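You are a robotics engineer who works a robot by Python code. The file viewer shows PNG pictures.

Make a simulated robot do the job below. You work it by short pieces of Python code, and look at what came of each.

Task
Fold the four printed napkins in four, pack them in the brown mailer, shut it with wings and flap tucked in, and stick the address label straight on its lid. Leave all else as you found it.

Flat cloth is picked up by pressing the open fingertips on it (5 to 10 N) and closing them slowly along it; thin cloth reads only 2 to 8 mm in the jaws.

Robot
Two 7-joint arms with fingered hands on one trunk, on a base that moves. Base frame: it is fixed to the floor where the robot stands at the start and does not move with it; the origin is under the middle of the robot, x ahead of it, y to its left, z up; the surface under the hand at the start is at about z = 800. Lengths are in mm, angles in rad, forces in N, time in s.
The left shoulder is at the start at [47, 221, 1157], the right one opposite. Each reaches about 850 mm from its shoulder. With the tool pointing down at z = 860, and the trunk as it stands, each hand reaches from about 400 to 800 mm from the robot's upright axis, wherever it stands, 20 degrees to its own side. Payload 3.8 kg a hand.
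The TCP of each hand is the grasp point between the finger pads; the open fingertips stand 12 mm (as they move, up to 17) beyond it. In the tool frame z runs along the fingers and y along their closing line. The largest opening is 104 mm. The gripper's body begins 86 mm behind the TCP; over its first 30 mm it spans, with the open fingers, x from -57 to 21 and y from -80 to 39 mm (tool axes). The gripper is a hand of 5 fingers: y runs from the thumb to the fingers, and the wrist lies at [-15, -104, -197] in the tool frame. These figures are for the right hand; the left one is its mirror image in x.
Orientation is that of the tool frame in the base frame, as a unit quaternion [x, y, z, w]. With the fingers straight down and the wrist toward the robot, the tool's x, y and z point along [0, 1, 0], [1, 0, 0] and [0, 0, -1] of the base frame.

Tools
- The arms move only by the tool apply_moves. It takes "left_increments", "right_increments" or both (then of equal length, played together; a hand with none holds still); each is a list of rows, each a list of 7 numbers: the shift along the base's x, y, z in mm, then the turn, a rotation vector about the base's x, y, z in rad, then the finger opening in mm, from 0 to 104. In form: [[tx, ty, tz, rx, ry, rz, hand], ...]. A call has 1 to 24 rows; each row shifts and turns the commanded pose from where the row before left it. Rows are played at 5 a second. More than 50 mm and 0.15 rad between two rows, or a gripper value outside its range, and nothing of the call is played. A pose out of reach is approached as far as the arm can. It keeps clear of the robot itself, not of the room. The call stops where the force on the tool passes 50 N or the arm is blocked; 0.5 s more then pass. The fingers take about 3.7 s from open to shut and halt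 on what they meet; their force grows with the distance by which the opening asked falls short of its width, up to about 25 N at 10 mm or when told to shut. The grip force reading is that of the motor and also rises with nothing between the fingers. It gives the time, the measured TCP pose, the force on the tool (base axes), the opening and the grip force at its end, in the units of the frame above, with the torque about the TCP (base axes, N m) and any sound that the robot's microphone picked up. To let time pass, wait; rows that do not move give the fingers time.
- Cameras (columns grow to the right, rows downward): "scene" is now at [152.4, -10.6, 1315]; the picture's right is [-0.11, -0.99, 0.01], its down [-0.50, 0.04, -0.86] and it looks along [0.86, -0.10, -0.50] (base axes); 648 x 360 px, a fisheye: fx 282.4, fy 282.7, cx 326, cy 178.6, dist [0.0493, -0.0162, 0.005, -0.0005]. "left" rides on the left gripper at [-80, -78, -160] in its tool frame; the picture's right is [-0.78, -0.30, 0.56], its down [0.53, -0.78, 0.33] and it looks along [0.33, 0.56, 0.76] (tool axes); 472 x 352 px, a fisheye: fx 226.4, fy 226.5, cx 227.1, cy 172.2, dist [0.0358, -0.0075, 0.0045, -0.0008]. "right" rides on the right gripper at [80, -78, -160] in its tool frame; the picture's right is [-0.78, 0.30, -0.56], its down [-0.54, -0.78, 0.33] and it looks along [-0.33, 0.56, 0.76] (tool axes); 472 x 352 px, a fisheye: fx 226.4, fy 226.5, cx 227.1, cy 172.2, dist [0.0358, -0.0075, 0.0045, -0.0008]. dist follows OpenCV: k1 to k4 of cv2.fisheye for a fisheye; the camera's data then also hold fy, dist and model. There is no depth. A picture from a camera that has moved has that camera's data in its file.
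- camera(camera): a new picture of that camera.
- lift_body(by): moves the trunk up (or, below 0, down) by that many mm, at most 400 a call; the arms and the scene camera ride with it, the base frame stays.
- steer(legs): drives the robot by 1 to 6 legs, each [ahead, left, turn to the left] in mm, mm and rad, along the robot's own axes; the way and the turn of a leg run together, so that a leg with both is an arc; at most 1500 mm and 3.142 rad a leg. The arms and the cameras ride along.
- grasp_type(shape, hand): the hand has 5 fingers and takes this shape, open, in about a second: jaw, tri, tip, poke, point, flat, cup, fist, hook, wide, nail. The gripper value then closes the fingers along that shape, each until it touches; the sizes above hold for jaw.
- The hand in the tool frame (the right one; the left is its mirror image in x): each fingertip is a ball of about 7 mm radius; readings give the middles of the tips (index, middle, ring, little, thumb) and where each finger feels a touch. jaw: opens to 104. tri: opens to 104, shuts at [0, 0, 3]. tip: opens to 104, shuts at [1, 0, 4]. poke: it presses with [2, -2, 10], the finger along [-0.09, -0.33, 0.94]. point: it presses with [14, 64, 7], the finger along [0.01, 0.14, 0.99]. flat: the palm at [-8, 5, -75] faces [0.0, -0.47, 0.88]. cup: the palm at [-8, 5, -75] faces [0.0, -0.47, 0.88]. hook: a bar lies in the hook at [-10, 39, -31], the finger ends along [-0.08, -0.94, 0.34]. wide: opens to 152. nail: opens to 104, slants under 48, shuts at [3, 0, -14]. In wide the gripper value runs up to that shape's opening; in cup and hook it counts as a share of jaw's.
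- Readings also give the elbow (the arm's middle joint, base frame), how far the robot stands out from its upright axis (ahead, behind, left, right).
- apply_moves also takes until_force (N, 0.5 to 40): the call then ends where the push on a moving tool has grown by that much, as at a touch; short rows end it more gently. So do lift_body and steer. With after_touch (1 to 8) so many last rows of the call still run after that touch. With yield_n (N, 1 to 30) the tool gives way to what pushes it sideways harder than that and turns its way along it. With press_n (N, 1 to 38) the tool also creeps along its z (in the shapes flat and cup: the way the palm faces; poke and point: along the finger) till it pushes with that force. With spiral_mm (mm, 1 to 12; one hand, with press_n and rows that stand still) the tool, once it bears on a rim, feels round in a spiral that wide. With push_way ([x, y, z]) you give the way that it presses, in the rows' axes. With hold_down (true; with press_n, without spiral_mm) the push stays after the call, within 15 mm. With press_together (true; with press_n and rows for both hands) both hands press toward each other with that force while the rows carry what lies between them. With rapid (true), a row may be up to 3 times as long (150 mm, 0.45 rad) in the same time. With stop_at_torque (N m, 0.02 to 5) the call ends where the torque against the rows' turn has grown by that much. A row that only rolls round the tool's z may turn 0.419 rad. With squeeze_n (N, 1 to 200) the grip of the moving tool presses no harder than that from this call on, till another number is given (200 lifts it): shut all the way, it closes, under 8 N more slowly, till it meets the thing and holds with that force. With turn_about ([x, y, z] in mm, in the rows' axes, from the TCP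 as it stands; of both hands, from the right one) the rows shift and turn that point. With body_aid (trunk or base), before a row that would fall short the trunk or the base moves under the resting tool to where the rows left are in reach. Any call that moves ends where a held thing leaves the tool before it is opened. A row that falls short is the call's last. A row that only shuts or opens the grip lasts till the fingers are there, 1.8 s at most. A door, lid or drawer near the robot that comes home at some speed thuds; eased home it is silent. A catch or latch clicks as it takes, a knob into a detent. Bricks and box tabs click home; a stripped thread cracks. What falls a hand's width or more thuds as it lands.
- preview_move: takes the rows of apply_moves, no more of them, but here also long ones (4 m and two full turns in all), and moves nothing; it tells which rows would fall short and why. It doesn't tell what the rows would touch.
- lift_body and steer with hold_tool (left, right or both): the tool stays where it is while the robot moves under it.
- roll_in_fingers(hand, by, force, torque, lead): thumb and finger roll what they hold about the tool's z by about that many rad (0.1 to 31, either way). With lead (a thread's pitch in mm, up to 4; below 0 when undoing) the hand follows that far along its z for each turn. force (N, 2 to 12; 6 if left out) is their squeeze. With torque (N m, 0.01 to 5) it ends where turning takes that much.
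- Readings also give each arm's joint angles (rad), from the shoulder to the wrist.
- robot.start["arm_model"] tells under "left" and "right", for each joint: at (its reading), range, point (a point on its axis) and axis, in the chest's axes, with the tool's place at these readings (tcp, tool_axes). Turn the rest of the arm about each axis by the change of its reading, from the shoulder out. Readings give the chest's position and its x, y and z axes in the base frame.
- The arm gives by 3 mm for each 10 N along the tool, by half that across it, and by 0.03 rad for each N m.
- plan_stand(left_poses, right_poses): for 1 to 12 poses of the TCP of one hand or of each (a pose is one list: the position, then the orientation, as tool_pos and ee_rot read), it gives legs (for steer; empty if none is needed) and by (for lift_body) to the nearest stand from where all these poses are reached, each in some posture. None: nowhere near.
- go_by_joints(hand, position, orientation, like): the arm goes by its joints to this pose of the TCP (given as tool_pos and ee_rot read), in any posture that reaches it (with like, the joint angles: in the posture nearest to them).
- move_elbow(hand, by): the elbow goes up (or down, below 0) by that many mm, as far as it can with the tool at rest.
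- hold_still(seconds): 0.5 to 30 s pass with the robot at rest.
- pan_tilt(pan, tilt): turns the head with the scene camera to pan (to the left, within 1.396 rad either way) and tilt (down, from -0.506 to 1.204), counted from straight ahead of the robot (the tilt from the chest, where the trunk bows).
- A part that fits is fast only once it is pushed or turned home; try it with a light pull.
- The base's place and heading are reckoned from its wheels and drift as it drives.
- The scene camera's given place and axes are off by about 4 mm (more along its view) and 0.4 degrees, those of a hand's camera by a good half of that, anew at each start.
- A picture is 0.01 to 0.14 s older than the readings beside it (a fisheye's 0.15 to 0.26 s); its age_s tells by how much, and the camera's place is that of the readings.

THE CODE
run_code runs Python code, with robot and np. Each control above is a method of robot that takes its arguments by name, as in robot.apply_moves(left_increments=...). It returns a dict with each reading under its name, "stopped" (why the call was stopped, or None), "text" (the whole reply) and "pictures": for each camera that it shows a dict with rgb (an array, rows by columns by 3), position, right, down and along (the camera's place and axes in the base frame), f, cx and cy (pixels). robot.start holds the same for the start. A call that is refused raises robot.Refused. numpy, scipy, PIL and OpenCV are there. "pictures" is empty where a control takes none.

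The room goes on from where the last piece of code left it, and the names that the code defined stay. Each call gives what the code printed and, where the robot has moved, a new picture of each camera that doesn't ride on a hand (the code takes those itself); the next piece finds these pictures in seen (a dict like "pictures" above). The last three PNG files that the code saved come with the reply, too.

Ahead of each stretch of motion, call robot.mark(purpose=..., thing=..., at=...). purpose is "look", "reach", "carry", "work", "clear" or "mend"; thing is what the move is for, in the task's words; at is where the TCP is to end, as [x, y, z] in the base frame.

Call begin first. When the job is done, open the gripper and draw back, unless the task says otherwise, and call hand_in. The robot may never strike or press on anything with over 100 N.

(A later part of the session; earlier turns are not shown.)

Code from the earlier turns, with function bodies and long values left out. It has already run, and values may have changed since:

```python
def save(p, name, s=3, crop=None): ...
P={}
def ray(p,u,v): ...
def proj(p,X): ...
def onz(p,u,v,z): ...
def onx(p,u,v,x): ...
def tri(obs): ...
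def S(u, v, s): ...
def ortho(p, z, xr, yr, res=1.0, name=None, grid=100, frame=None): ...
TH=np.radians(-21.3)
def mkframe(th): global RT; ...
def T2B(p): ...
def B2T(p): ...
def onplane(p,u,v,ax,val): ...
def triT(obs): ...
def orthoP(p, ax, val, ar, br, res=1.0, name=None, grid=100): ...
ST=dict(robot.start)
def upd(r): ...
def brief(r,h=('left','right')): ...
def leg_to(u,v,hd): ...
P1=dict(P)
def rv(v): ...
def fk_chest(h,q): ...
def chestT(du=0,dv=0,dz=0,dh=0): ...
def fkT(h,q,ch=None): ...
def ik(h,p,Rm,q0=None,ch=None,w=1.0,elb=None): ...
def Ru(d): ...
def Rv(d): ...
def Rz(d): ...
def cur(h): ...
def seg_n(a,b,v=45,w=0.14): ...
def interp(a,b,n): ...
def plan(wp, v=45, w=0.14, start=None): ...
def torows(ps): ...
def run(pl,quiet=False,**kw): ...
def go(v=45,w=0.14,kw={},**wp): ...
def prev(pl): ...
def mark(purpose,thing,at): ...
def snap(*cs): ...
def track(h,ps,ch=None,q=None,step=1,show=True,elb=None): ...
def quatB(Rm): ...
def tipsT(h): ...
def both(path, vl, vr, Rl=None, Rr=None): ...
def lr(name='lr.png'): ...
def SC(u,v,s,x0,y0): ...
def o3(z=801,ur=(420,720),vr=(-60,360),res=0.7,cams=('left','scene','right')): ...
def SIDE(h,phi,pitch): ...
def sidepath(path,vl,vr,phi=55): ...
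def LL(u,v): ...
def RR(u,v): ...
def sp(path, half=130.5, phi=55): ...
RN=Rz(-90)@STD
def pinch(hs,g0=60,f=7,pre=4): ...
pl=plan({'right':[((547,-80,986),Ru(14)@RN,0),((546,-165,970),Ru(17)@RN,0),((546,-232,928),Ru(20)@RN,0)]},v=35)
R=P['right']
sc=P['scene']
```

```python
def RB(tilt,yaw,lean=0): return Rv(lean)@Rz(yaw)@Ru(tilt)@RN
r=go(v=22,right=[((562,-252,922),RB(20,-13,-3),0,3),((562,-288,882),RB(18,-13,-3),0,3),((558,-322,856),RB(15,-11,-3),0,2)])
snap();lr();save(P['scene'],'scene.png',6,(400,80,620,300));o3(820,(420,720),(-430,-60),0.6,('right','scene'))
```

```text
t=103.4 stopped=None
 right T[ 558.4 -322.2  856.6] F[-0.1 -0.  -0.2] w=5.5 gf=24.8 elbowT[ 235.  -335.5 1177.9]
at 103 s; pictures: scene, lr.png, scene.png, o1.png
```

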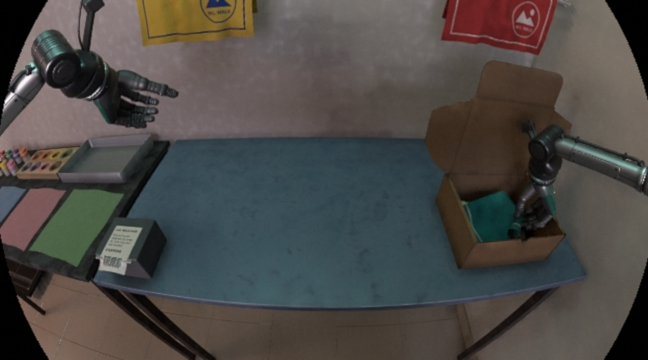

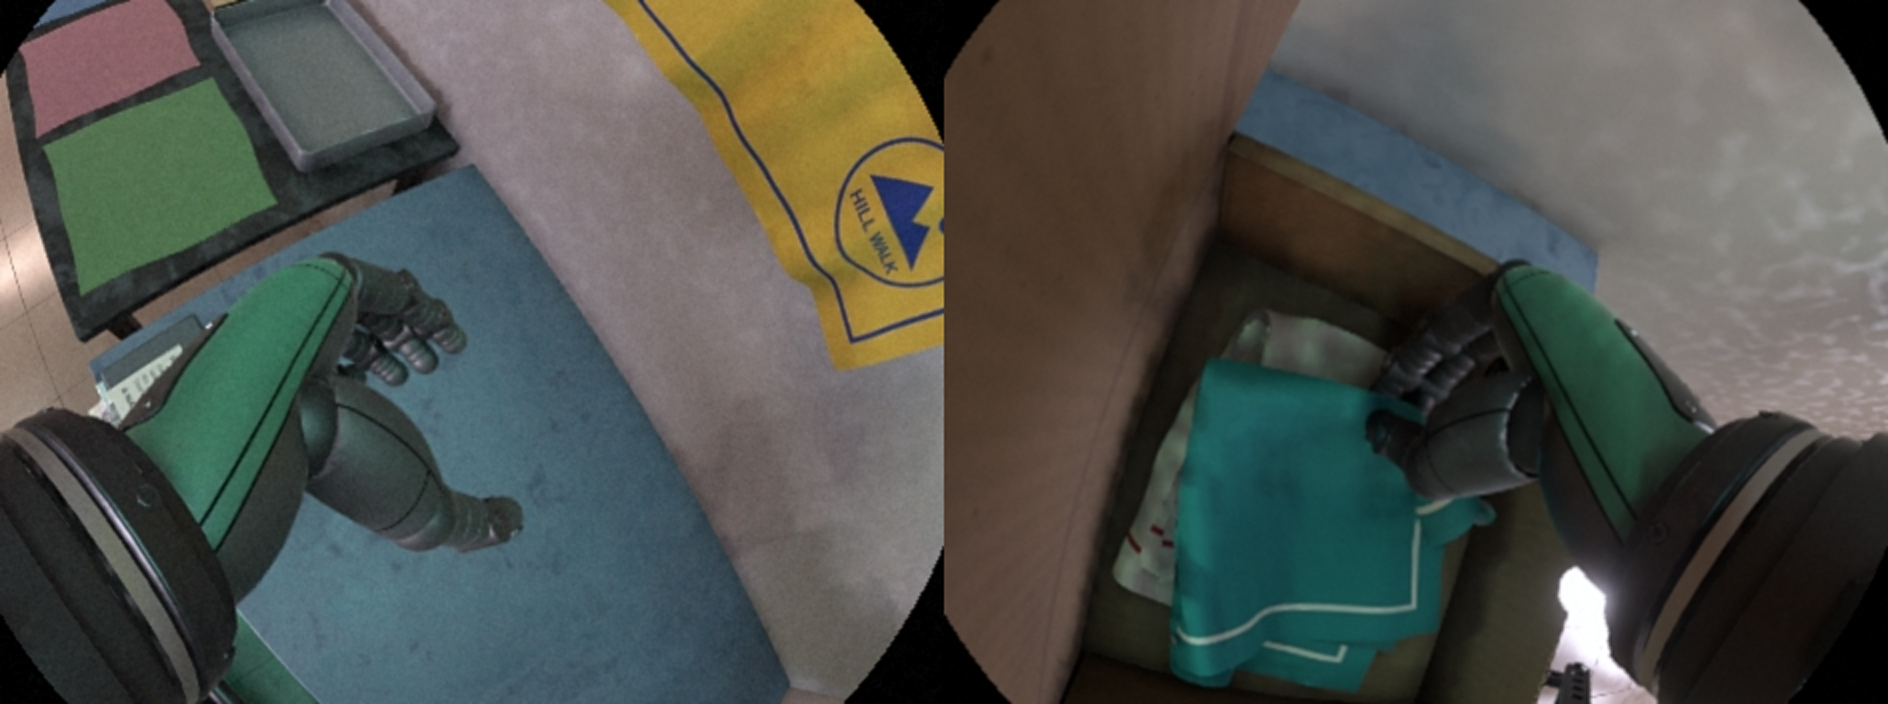

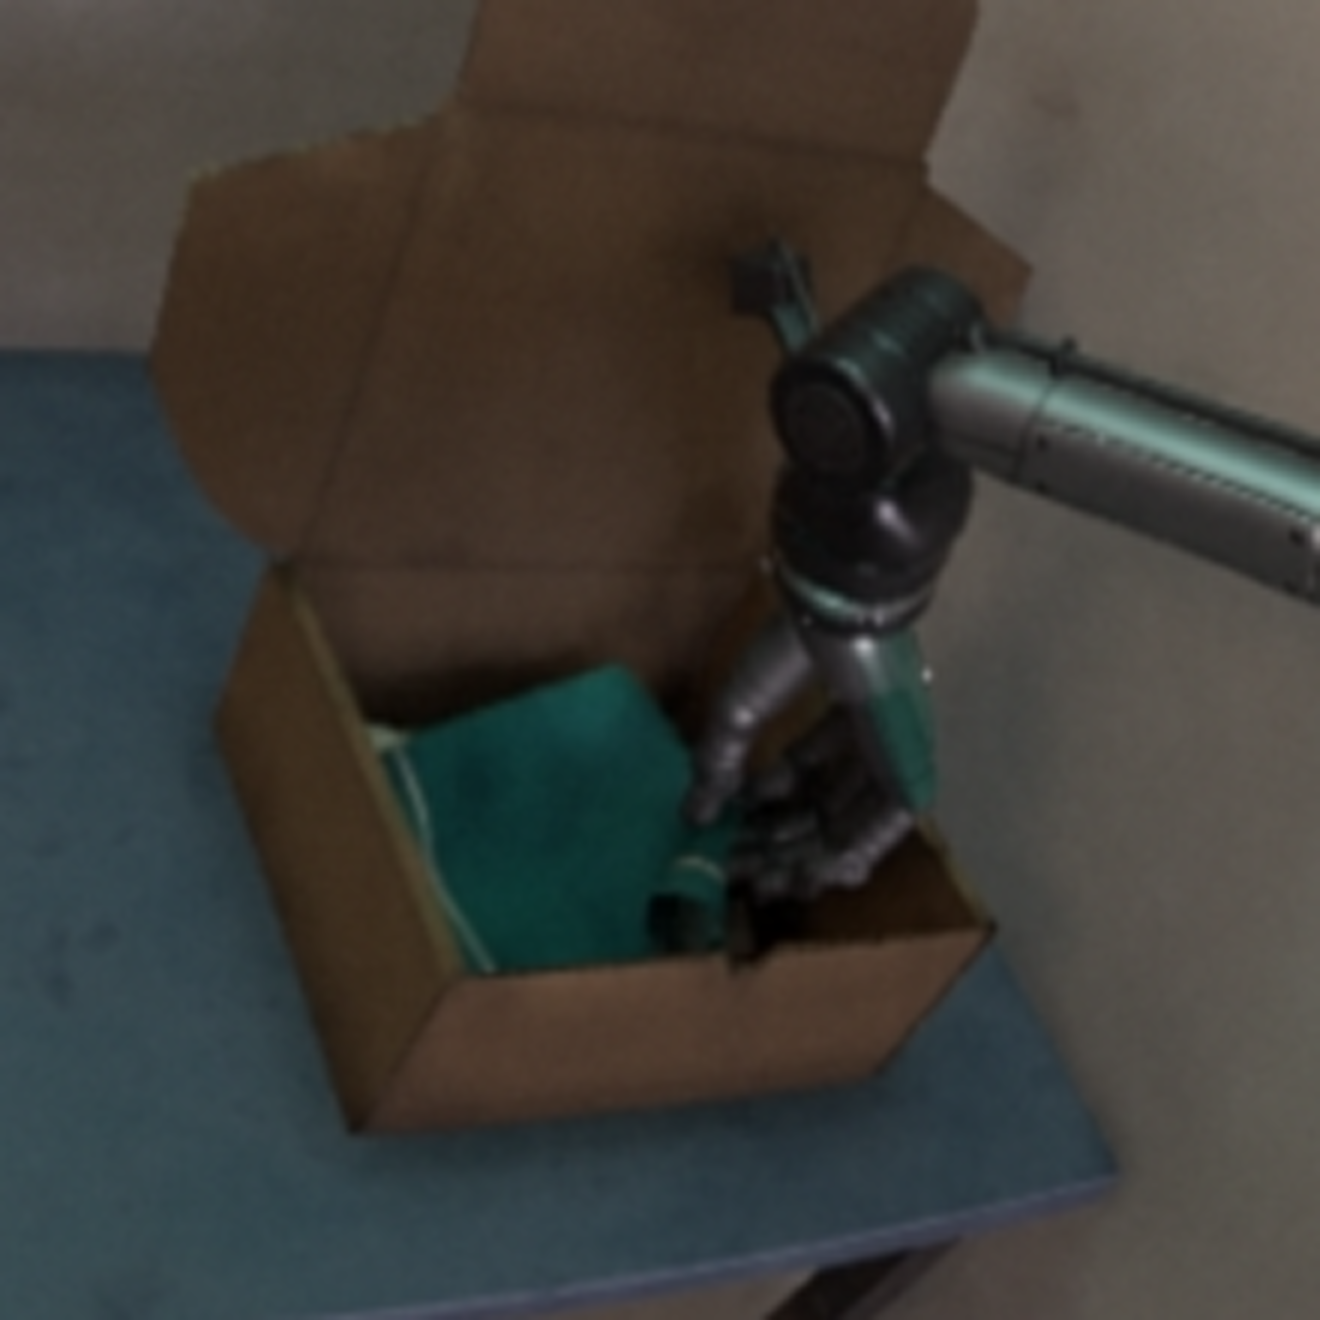

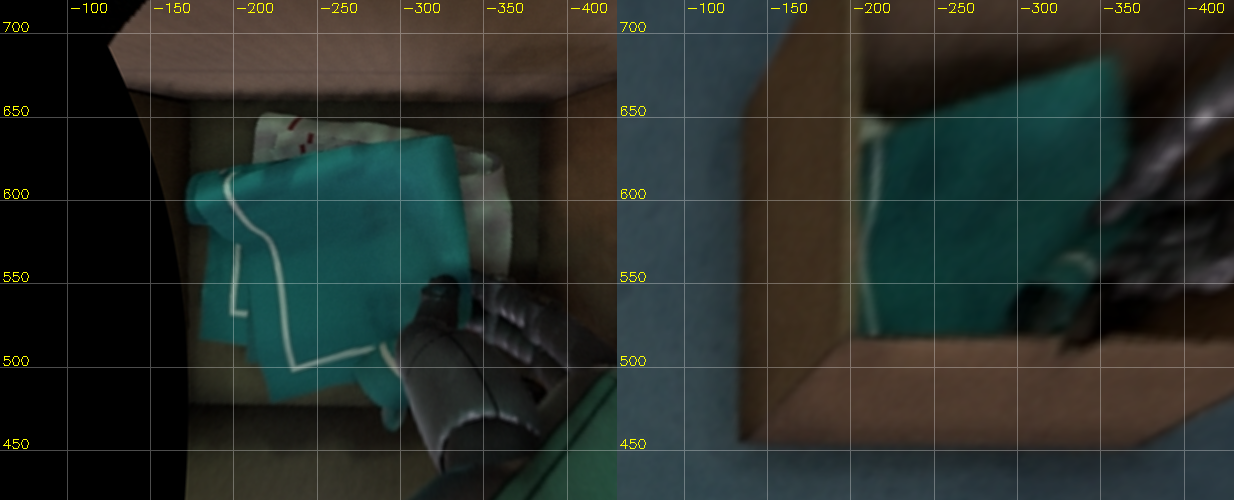

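```python
mark('clear','teal napkin',(550,-290,960))
r=run(plan({'right':[((563,-323,848),RB(8,-13,-3),0,2),((563,-321,848),None,14,3),((563,-317,853),None,28,3),((560,-315,900),None,32,2),((545,-285,965),RB(15,0,-8),36)]}))
snap();lr();save(P['scene'],'scene.png',6,(400,80,620,300));o3(820,(420,720),(-430,-60),0.6,('right','scene'))
```

```text
t=106.7 stopped=None
 right T[ 545.9 -284.9  964.6] F[ 0.5 -0.4 -0.1] w=36.9 gf=0.0 elbowT[ 193.1 -355.1 1193.8]
at 107 s; pictures: scene, lr.png, scene.png, o1.png
```

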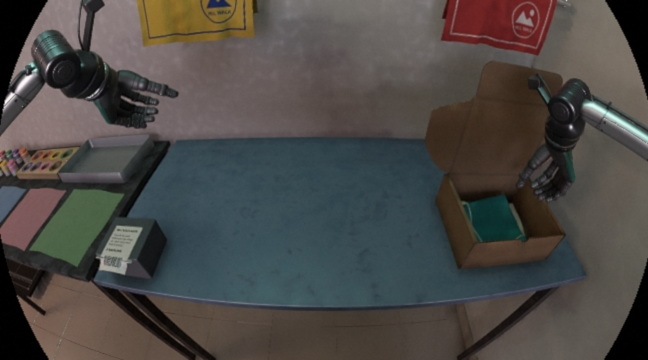

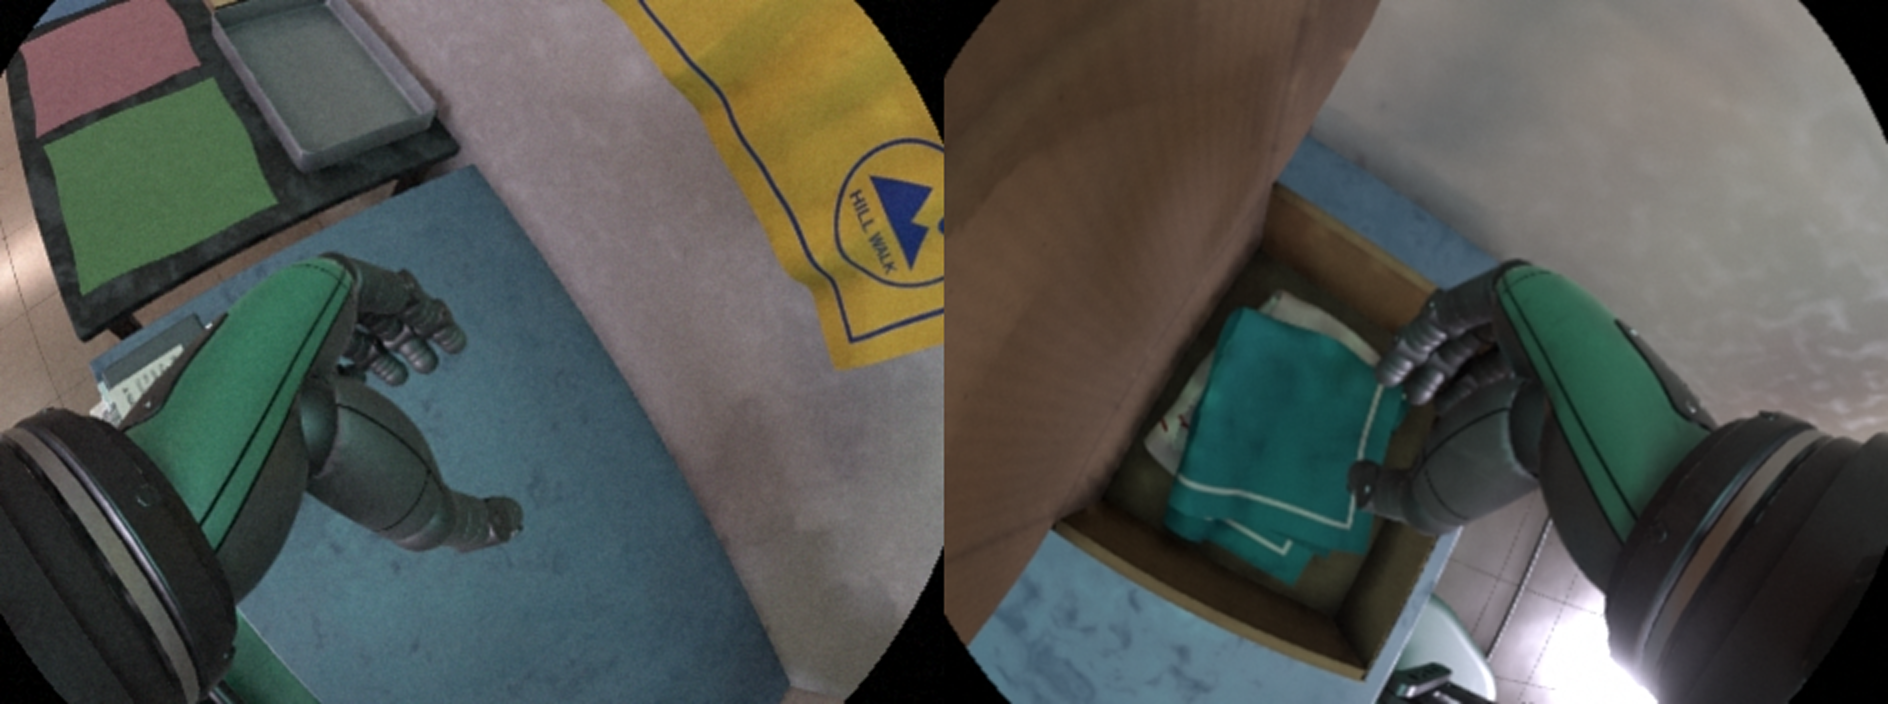

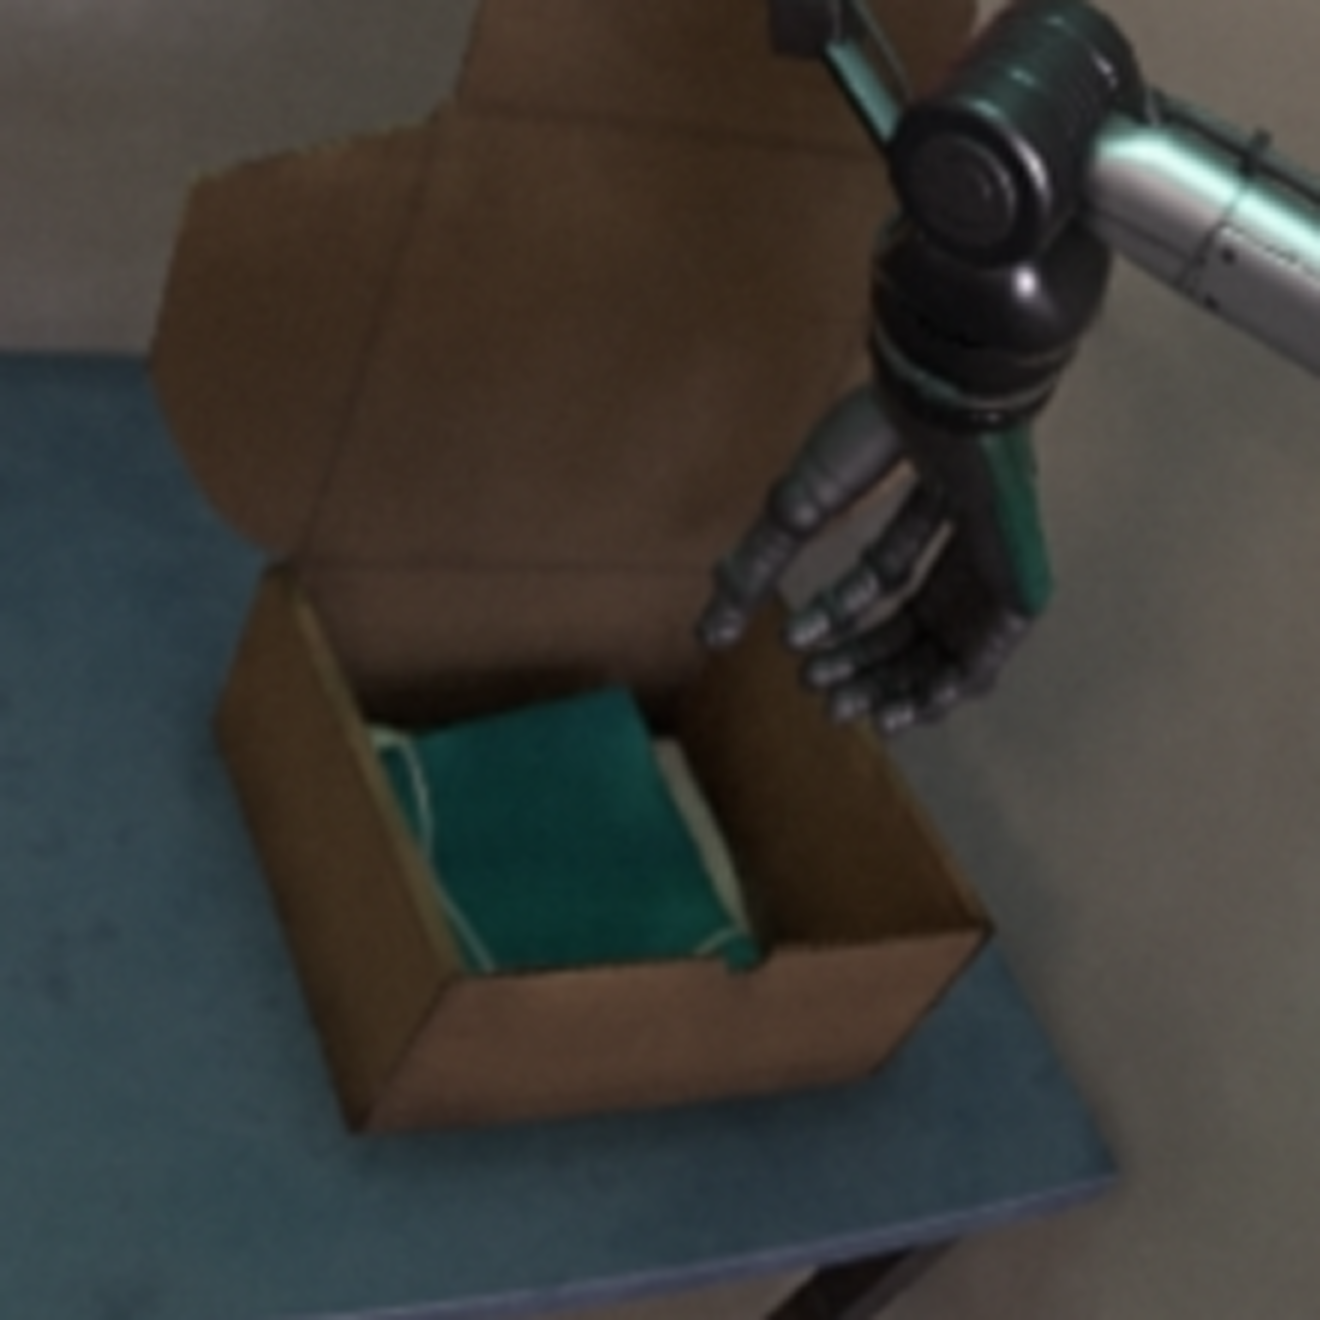

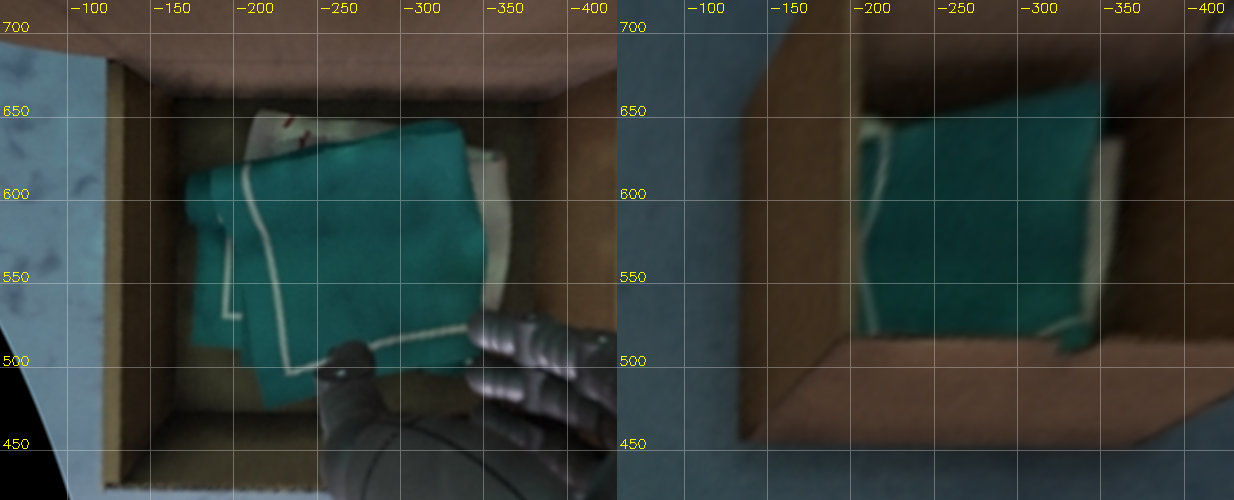

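```python
mark('mend','teal napkin',(539,-221,822))
RM=Rz(20)@RN
r=go(right=[((528,-255,900),RM,12,3),((524,-246,838),RM,12,2)])
r=run(plan({'right':[((524,-246,816),RM,12,8)]}),until_force=1.5)
print(tipsT('right'))
snap('right');save(P['right'],'c1.png',2)
```

```text
t=108.6 stopped=None
 right T[ 523.5 -245.3  838.6] F[-0.2  0.2  0.1] w=12.7 gf=0.1 elbowT[ 236.  -335.2 1171. ]
t=110.8 stopped=stopped in row 8 (right hand): the force on the tool changed by as much as was asked; the commanded pose now lies on the row's line, as far along as the tool got
 right T[ 523.6 -245.8  820.1] F[ 0.5 -0.4  0.9] w=11.7 gf=0.1 elbowT[ 239.4 -333.6 1164. ]
[[ 534.1 -255.2  816. ]
 [ 517.5 -261.7  816.4]
 [ 502.  -268.2  820. ]
 [ 488.5 -275.3  831.7]
 [ 519.2 -232.1  816.7]]
at 111 s; pictures: scene, c1.png
```

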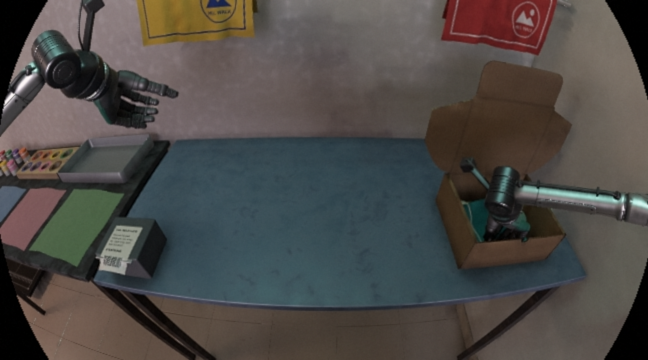

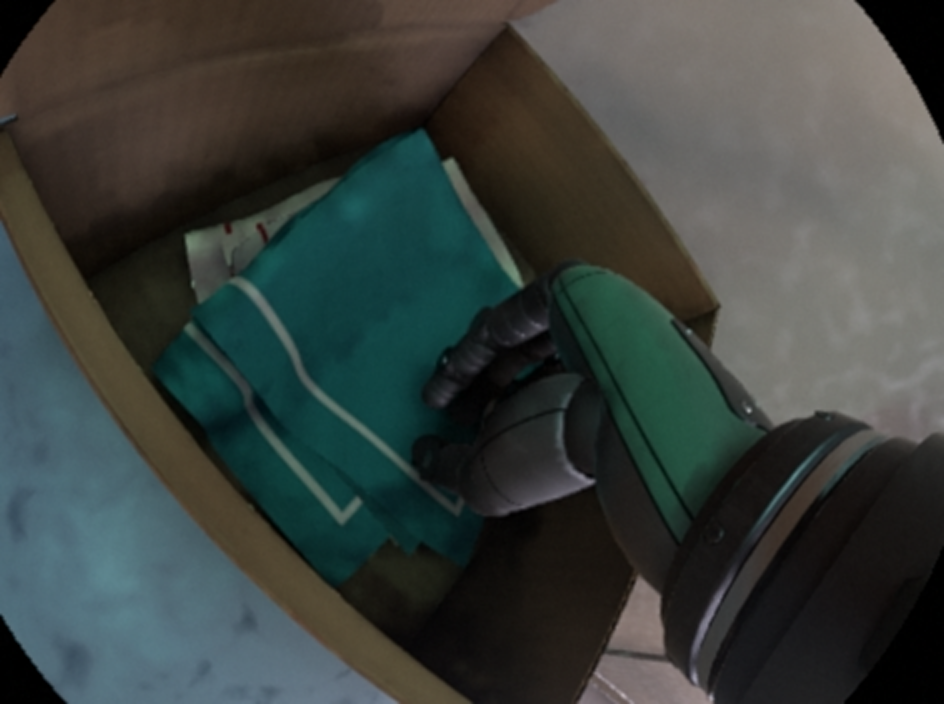

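```python
o3(812,(420,720),(-430,-110),0.5,('right',));import shutil;shutil.copy('o1.png','c2.png')
r=run(plan({'right':[((540,-221,819.7),Rz(-9)@RM,12,6)]}))
snap('right');save(P['right'],'c1.png',2);o3(812,(420,720),(-430,-110),0.5,('right',))
```

```text
t=112.5 stopped=None
 right T[ 539.5 -221.5  819.7] F[-0.8 -0.2  1.5] w=9.9 gf=0.0 elbowT[ 274.5 -307.3 1160.1]
at 113 s; pictures: scene, c2.png, c1.png, o1.png
```

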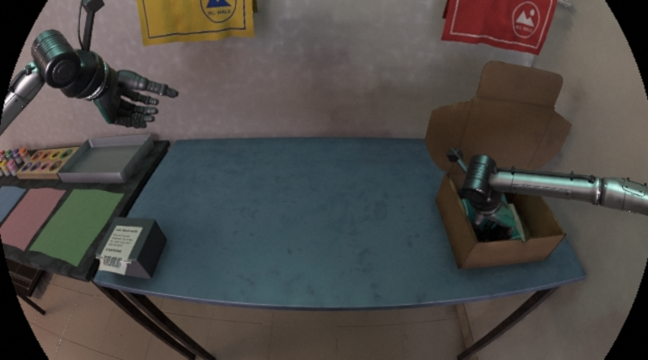

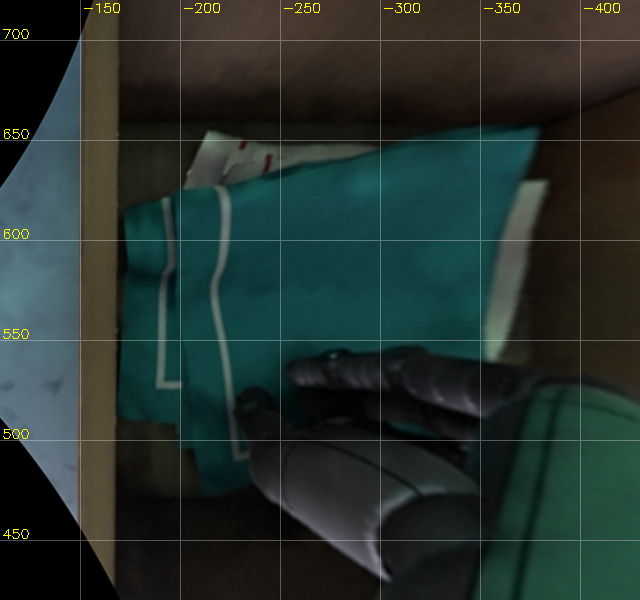

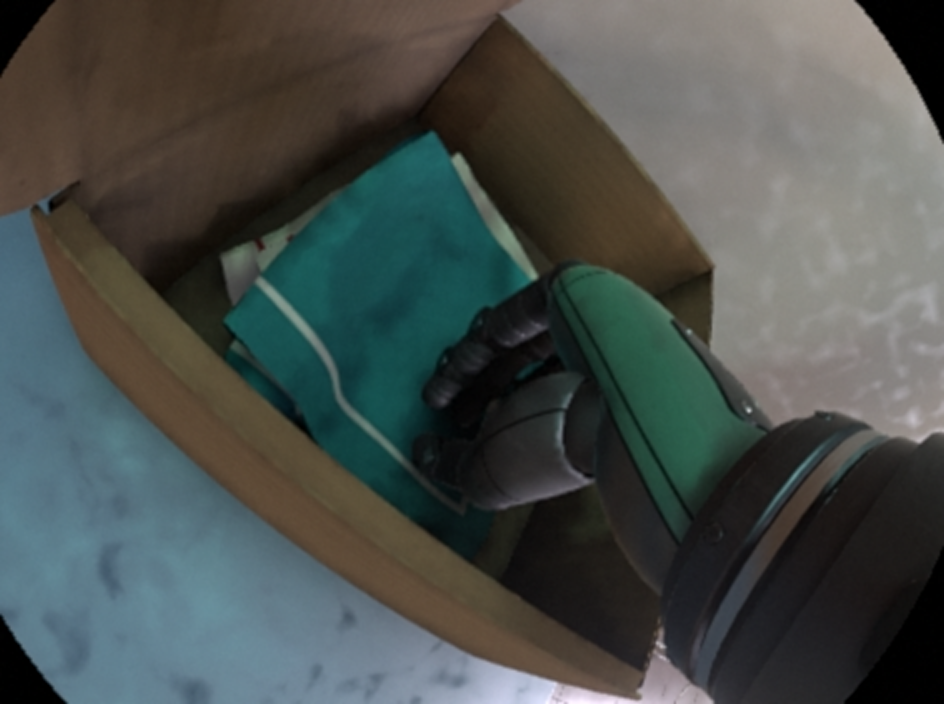

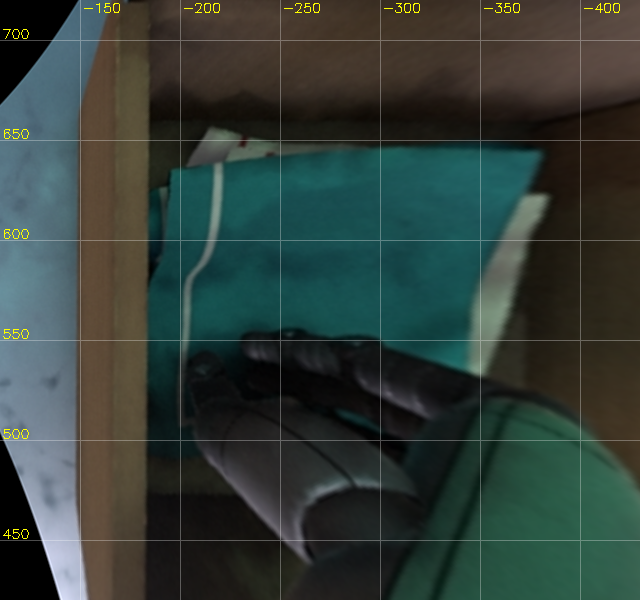

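```python
mark('clear','teal napkin',(540,-235,970))
r=go(right=[((540,-223,860),None,14,2),((540,-240,975),RB(22,0,-8),36)])
snap('right','scene');save(P['right'],'c1.png',4,(60,60,330,352));o3(815,(420,720),(-430,-110),0.5,('right',))
```

```text
t=114.4 stopped=None
 right T[ 541.3 -240.1  975.2] F[ 0.7 -0.1 -0.5] w=33.5 gf=0.1 elbowT[ 196.2 -355.1 1187. ]
at 114 s; pictures: scene, c1.png, o1.png
```

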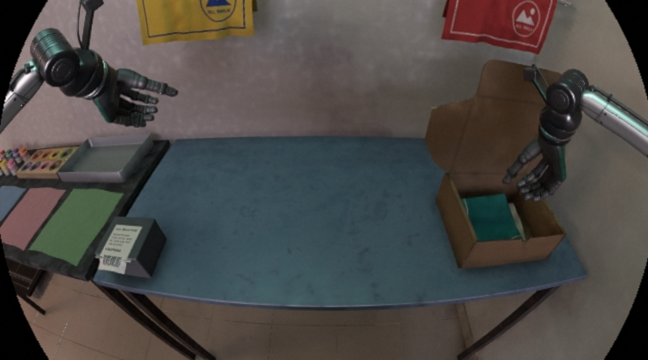

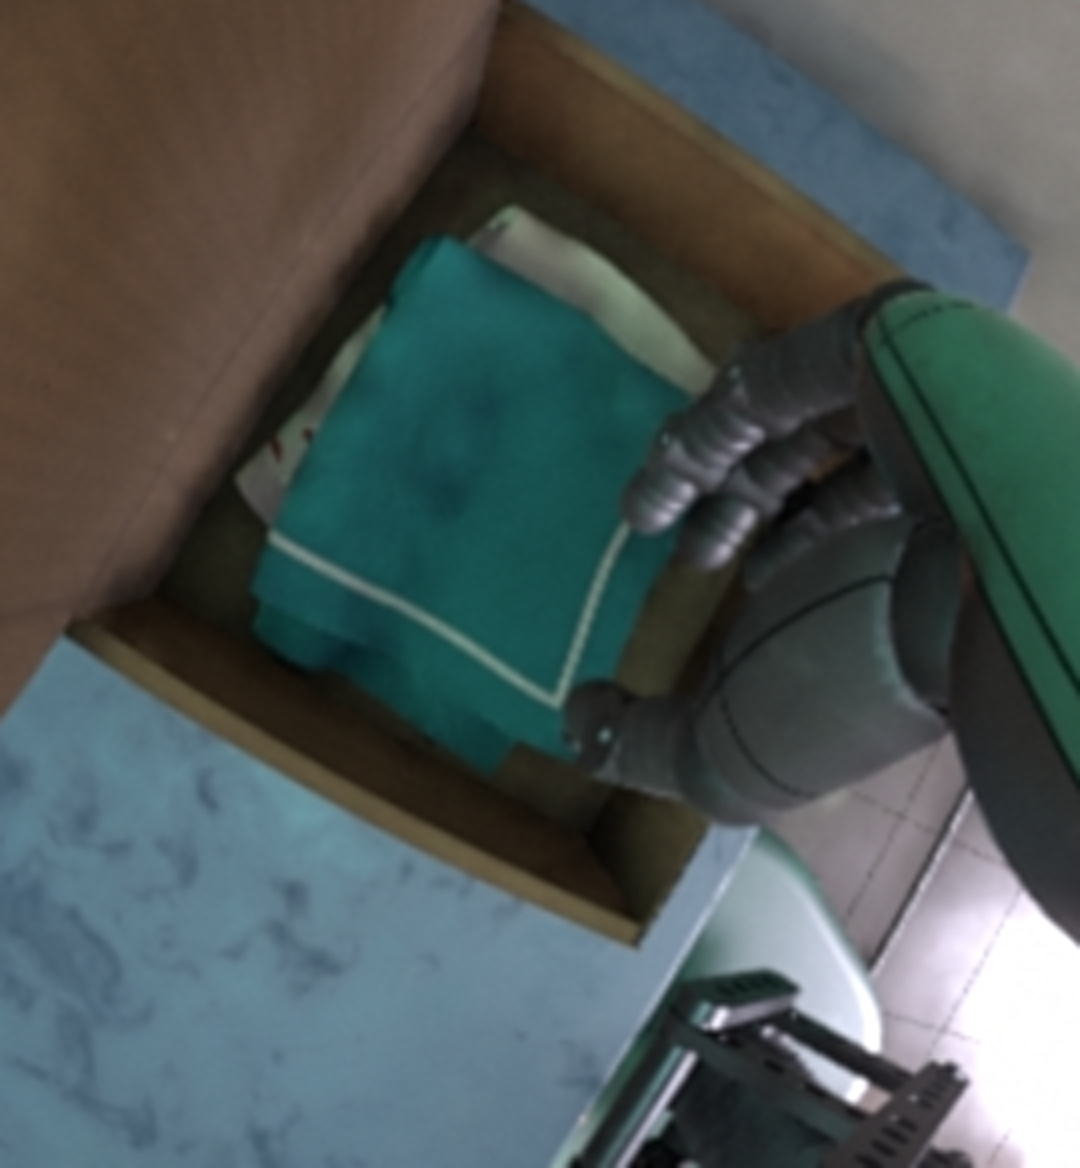

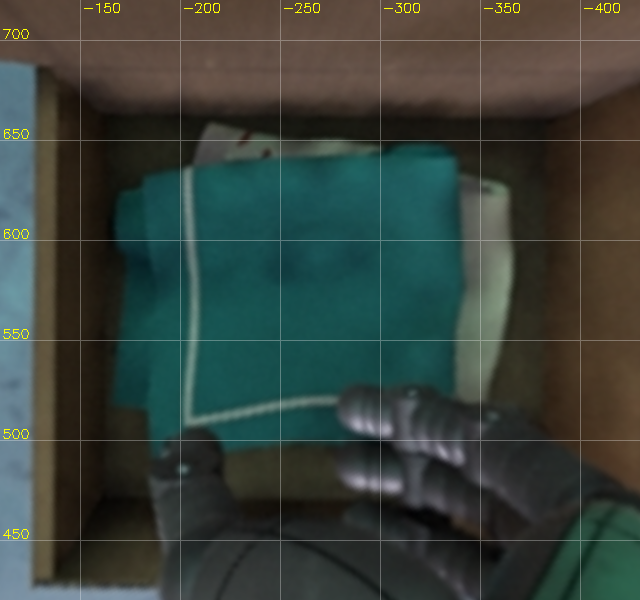

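```python
snap('left');Lprev=P['left']
mark('reach','yellow napkin',(825,318,1185))
lg=leg_to(45,245,TH);print(lg)
r=robot.steer(legs=[lg]);brief(r)
x,y,h=ST['robot x, y, heading'];print(B2T([x,y,0]),h-TH)
snap();lr();save(P['scene'],'scene.png',3)
```

```text
[10.195680980351126, 112.3521788708374, -0.0017551306747922157]
t=116.3 stopped=None
 left T[ 610.3  542.2 1114.4] F[ 0.7 -0.6 -0.9] w=70.2 gf=0.1 elbowT[ 186.1  747.6 1158. ]
 right T[ 548.6 -127.5  974.6] F[ 0.7 -0.2 -0.3] w=33.5 gf=0.1 elbowT[ 203.4 -240.4 1187.1]
[ 40.9 253.3   0. ] -0.0052448693252077905
at 116 s; pictures: scene, lr.png, scene.png
```

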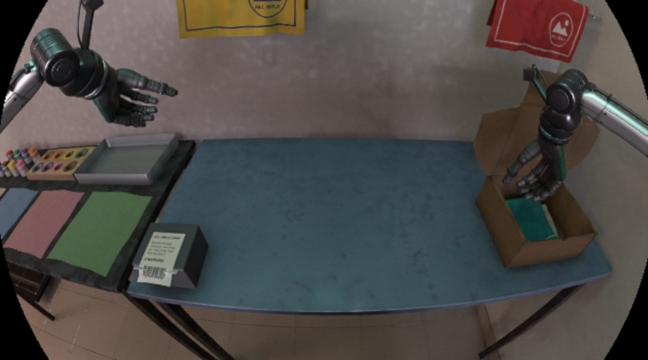

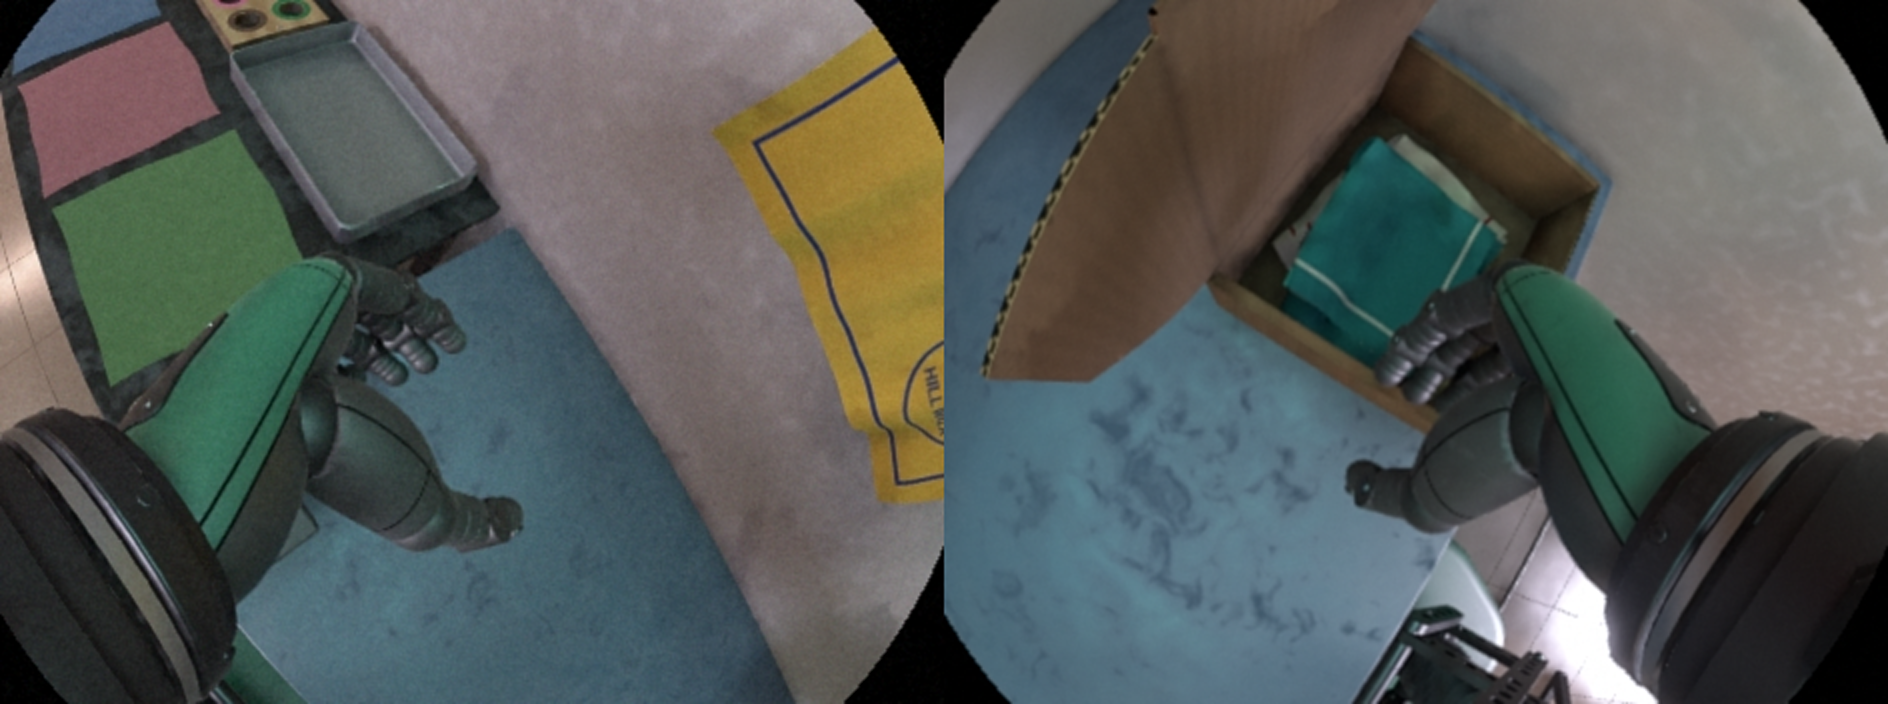

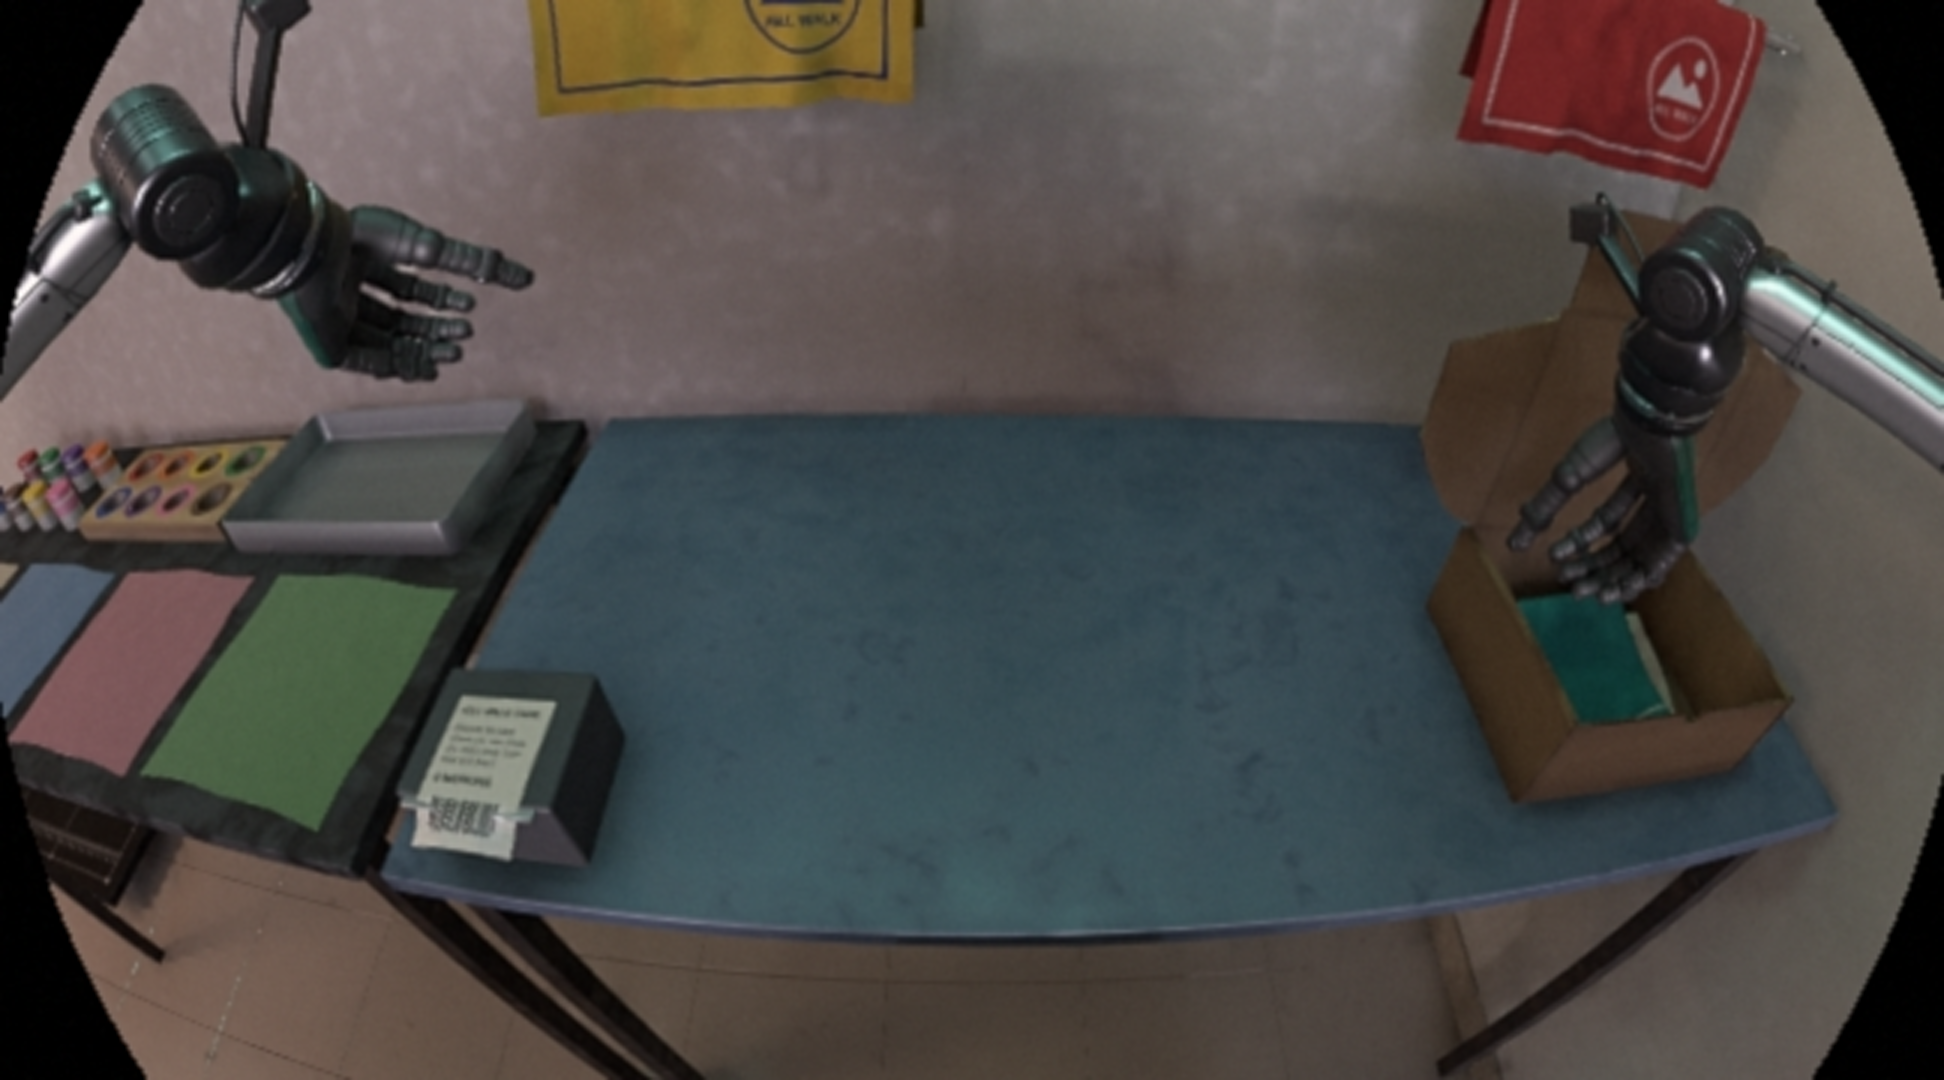

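```python
sc=P['scene'];P3=dict(P)
yl=triT([LL(755,144),(sc,*S(560,92,3))]);yr=triT([LL(897,484),(sc,*S(885,76,3))]);print(yl,yr)
print('box FL top',onplane(sc,*S(1576,726,3),2,893),'prev',onplane(P1['scene'],*S(1433,730,3),2,893))
SL,SR=SIDE('left',55,15),SIDE('right',55,15)
wp={'right':[((580,120,1080),SIDE('right',55,55),70),((735,yr[0][1]-6,1184),SR,70)],
    'left':[((660,570,1150),SIDE('left',55,32),70),((745,yl[0][1]+6,1188),SL,70)]}
pl=plan(wp,w=0.148)
pl2=plan({'right':[((yr[0][0],yr[0][1],1184),SR,70)],'left':[((yl[0][0],yl[0][1],1188),SL,70)]},start={h:pl[h][-1] for h in pl})
rr=prev({h:pl[h]+pl2[h][1:] for h in pl})
for h in pl: track(h,pl[h]+pl2[h][1:],step=5)
```

```text
(array([ 832.6,  570.9, 1192.8]), array([1.7, 1.7])) (array([ 821.9,  314.2, 1183.9]), array([1., 1.]))
box FL top [ 463.3 -148.7  893. ] prev [ 464.8 -151.1  893. ]
15 rows: every row is in reach
left fingertips at the last pose, as now bent (base frame): [[1022.0, 249.0, 1187.0], [1017.0, 251.0, 1169.0], [1012.0, 256.0, 1156.0], [1004.0, 270.0, 1144.0], [951.0, 204.0, 1194.0]]
right fingertips at the last pose, as now bent (base frame): [[891.0, -30.0, 1185.0], [887.0, -28.0, 1169.0], [880.0, -28.0, 1153.0], [865.0, -31.0, 1142.0], [878.0, 20.0, 1187.0]]
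0 [ 548.6 -127.5  974.6] q [2.05, 1.25, -1.86, 1.78, 1.39, -1.59, 2.11] e 0.0 0.00 elb [ 203.8 -241.3 1186.3] wr [ 503.3 -104.7 1192.5]
5 [ 571.    49.3 1049.9] q [2.09, 1.07, -1.75, 2.04, 1.36, -1.45, 2.56] e 0.0 0.00 elb [ 244.6 -215.2 1212.5] wr [ 455.7   35.9 1241.1]
10 [ 657.5  214.1 1132. ] q [2.08, 0.59, -1.72, 1.85, 0.94, -1.31, 2.96] e 0.0 0.00 elb [ 330.6 -113.  1245.5] wr [ 467.4  186.5 1246.7]
15 [ 821.9  314.2 1184. ] q [1.83, 0.03, -1.55, 0.93, 0.47, -1.0, 2.84] e 0.0 0.00 elb [ 379.5   48.3 1192.3] wr [ 604.1  286.6 1226.7]
0 [ 610.3  542.2 1114.4] q [1.61, 1.34, -1.15, 2.01, 1.18, -1.29, 2.27] e 0.0 0.00 elb [ 186.2  746.6 1158.4] wr [ 444.1  569.9 1261.6]
5 [ 645.8  562.1 1139.8] q [1.59, 1.34, -1.14, 1.94, 1.08, -1.12, 2.25] e 0.0 0.00 elb [ 186.   746.7 1156.7] wr [ 457.4  589.7 1257.3]
10 [ 702.5  573.4 1169. ] q [1.56, 1.25, -1.15, 1.8, 0.89, -0.9, 2.29] e 0.0 0.00 elb [ 208.7  737.8 1150.4] wr [ 493.4  601.1 1243.6]
15 [ 832.6  570.9 1188. ] q [1.62, 0.85, -1.19, 1.2, 0.8, -0.64, 2.16] e 0.0 0.00 elb [ 304.4  669.9 1147.3] wr [ 614.8  598.5 1230.8]
at 116 s; pictures: scene
```

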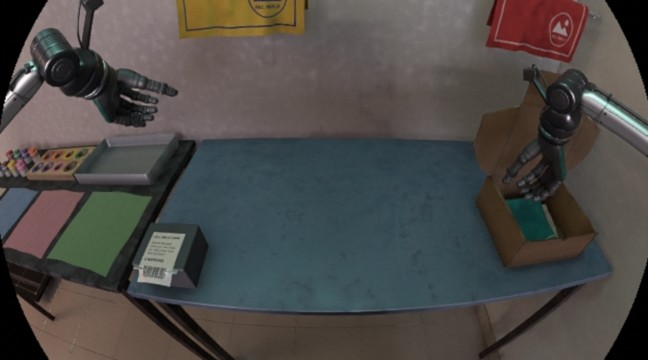

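```python
r=run(pl)
print(r['right_joint angles'],r['left_joint angles'])
snap();lr()
```

```text
t=120.3 stopped=None
 right T[ 735.4  308.3 1184.6] F[ 1.4 -1.4 -0.5] w=72.0 gf=0.0 elbowT[ 379.   -14.1 1176.9]
 left T[ 745.5  577.4 1188.5] F[ 0.9 -0.7 -1.3] w=70.2 gf=0.0 elbowT[ 234.5  725.5 1145.1]
[1.763, 0.241, -1.44, 1.459, 0.358, -1.312, 2.899] [1.543, 1.154, -1.154, 1.653, 0.745, -0.744, 2.337]
at 120 s; pictures: scene, lr.png
```

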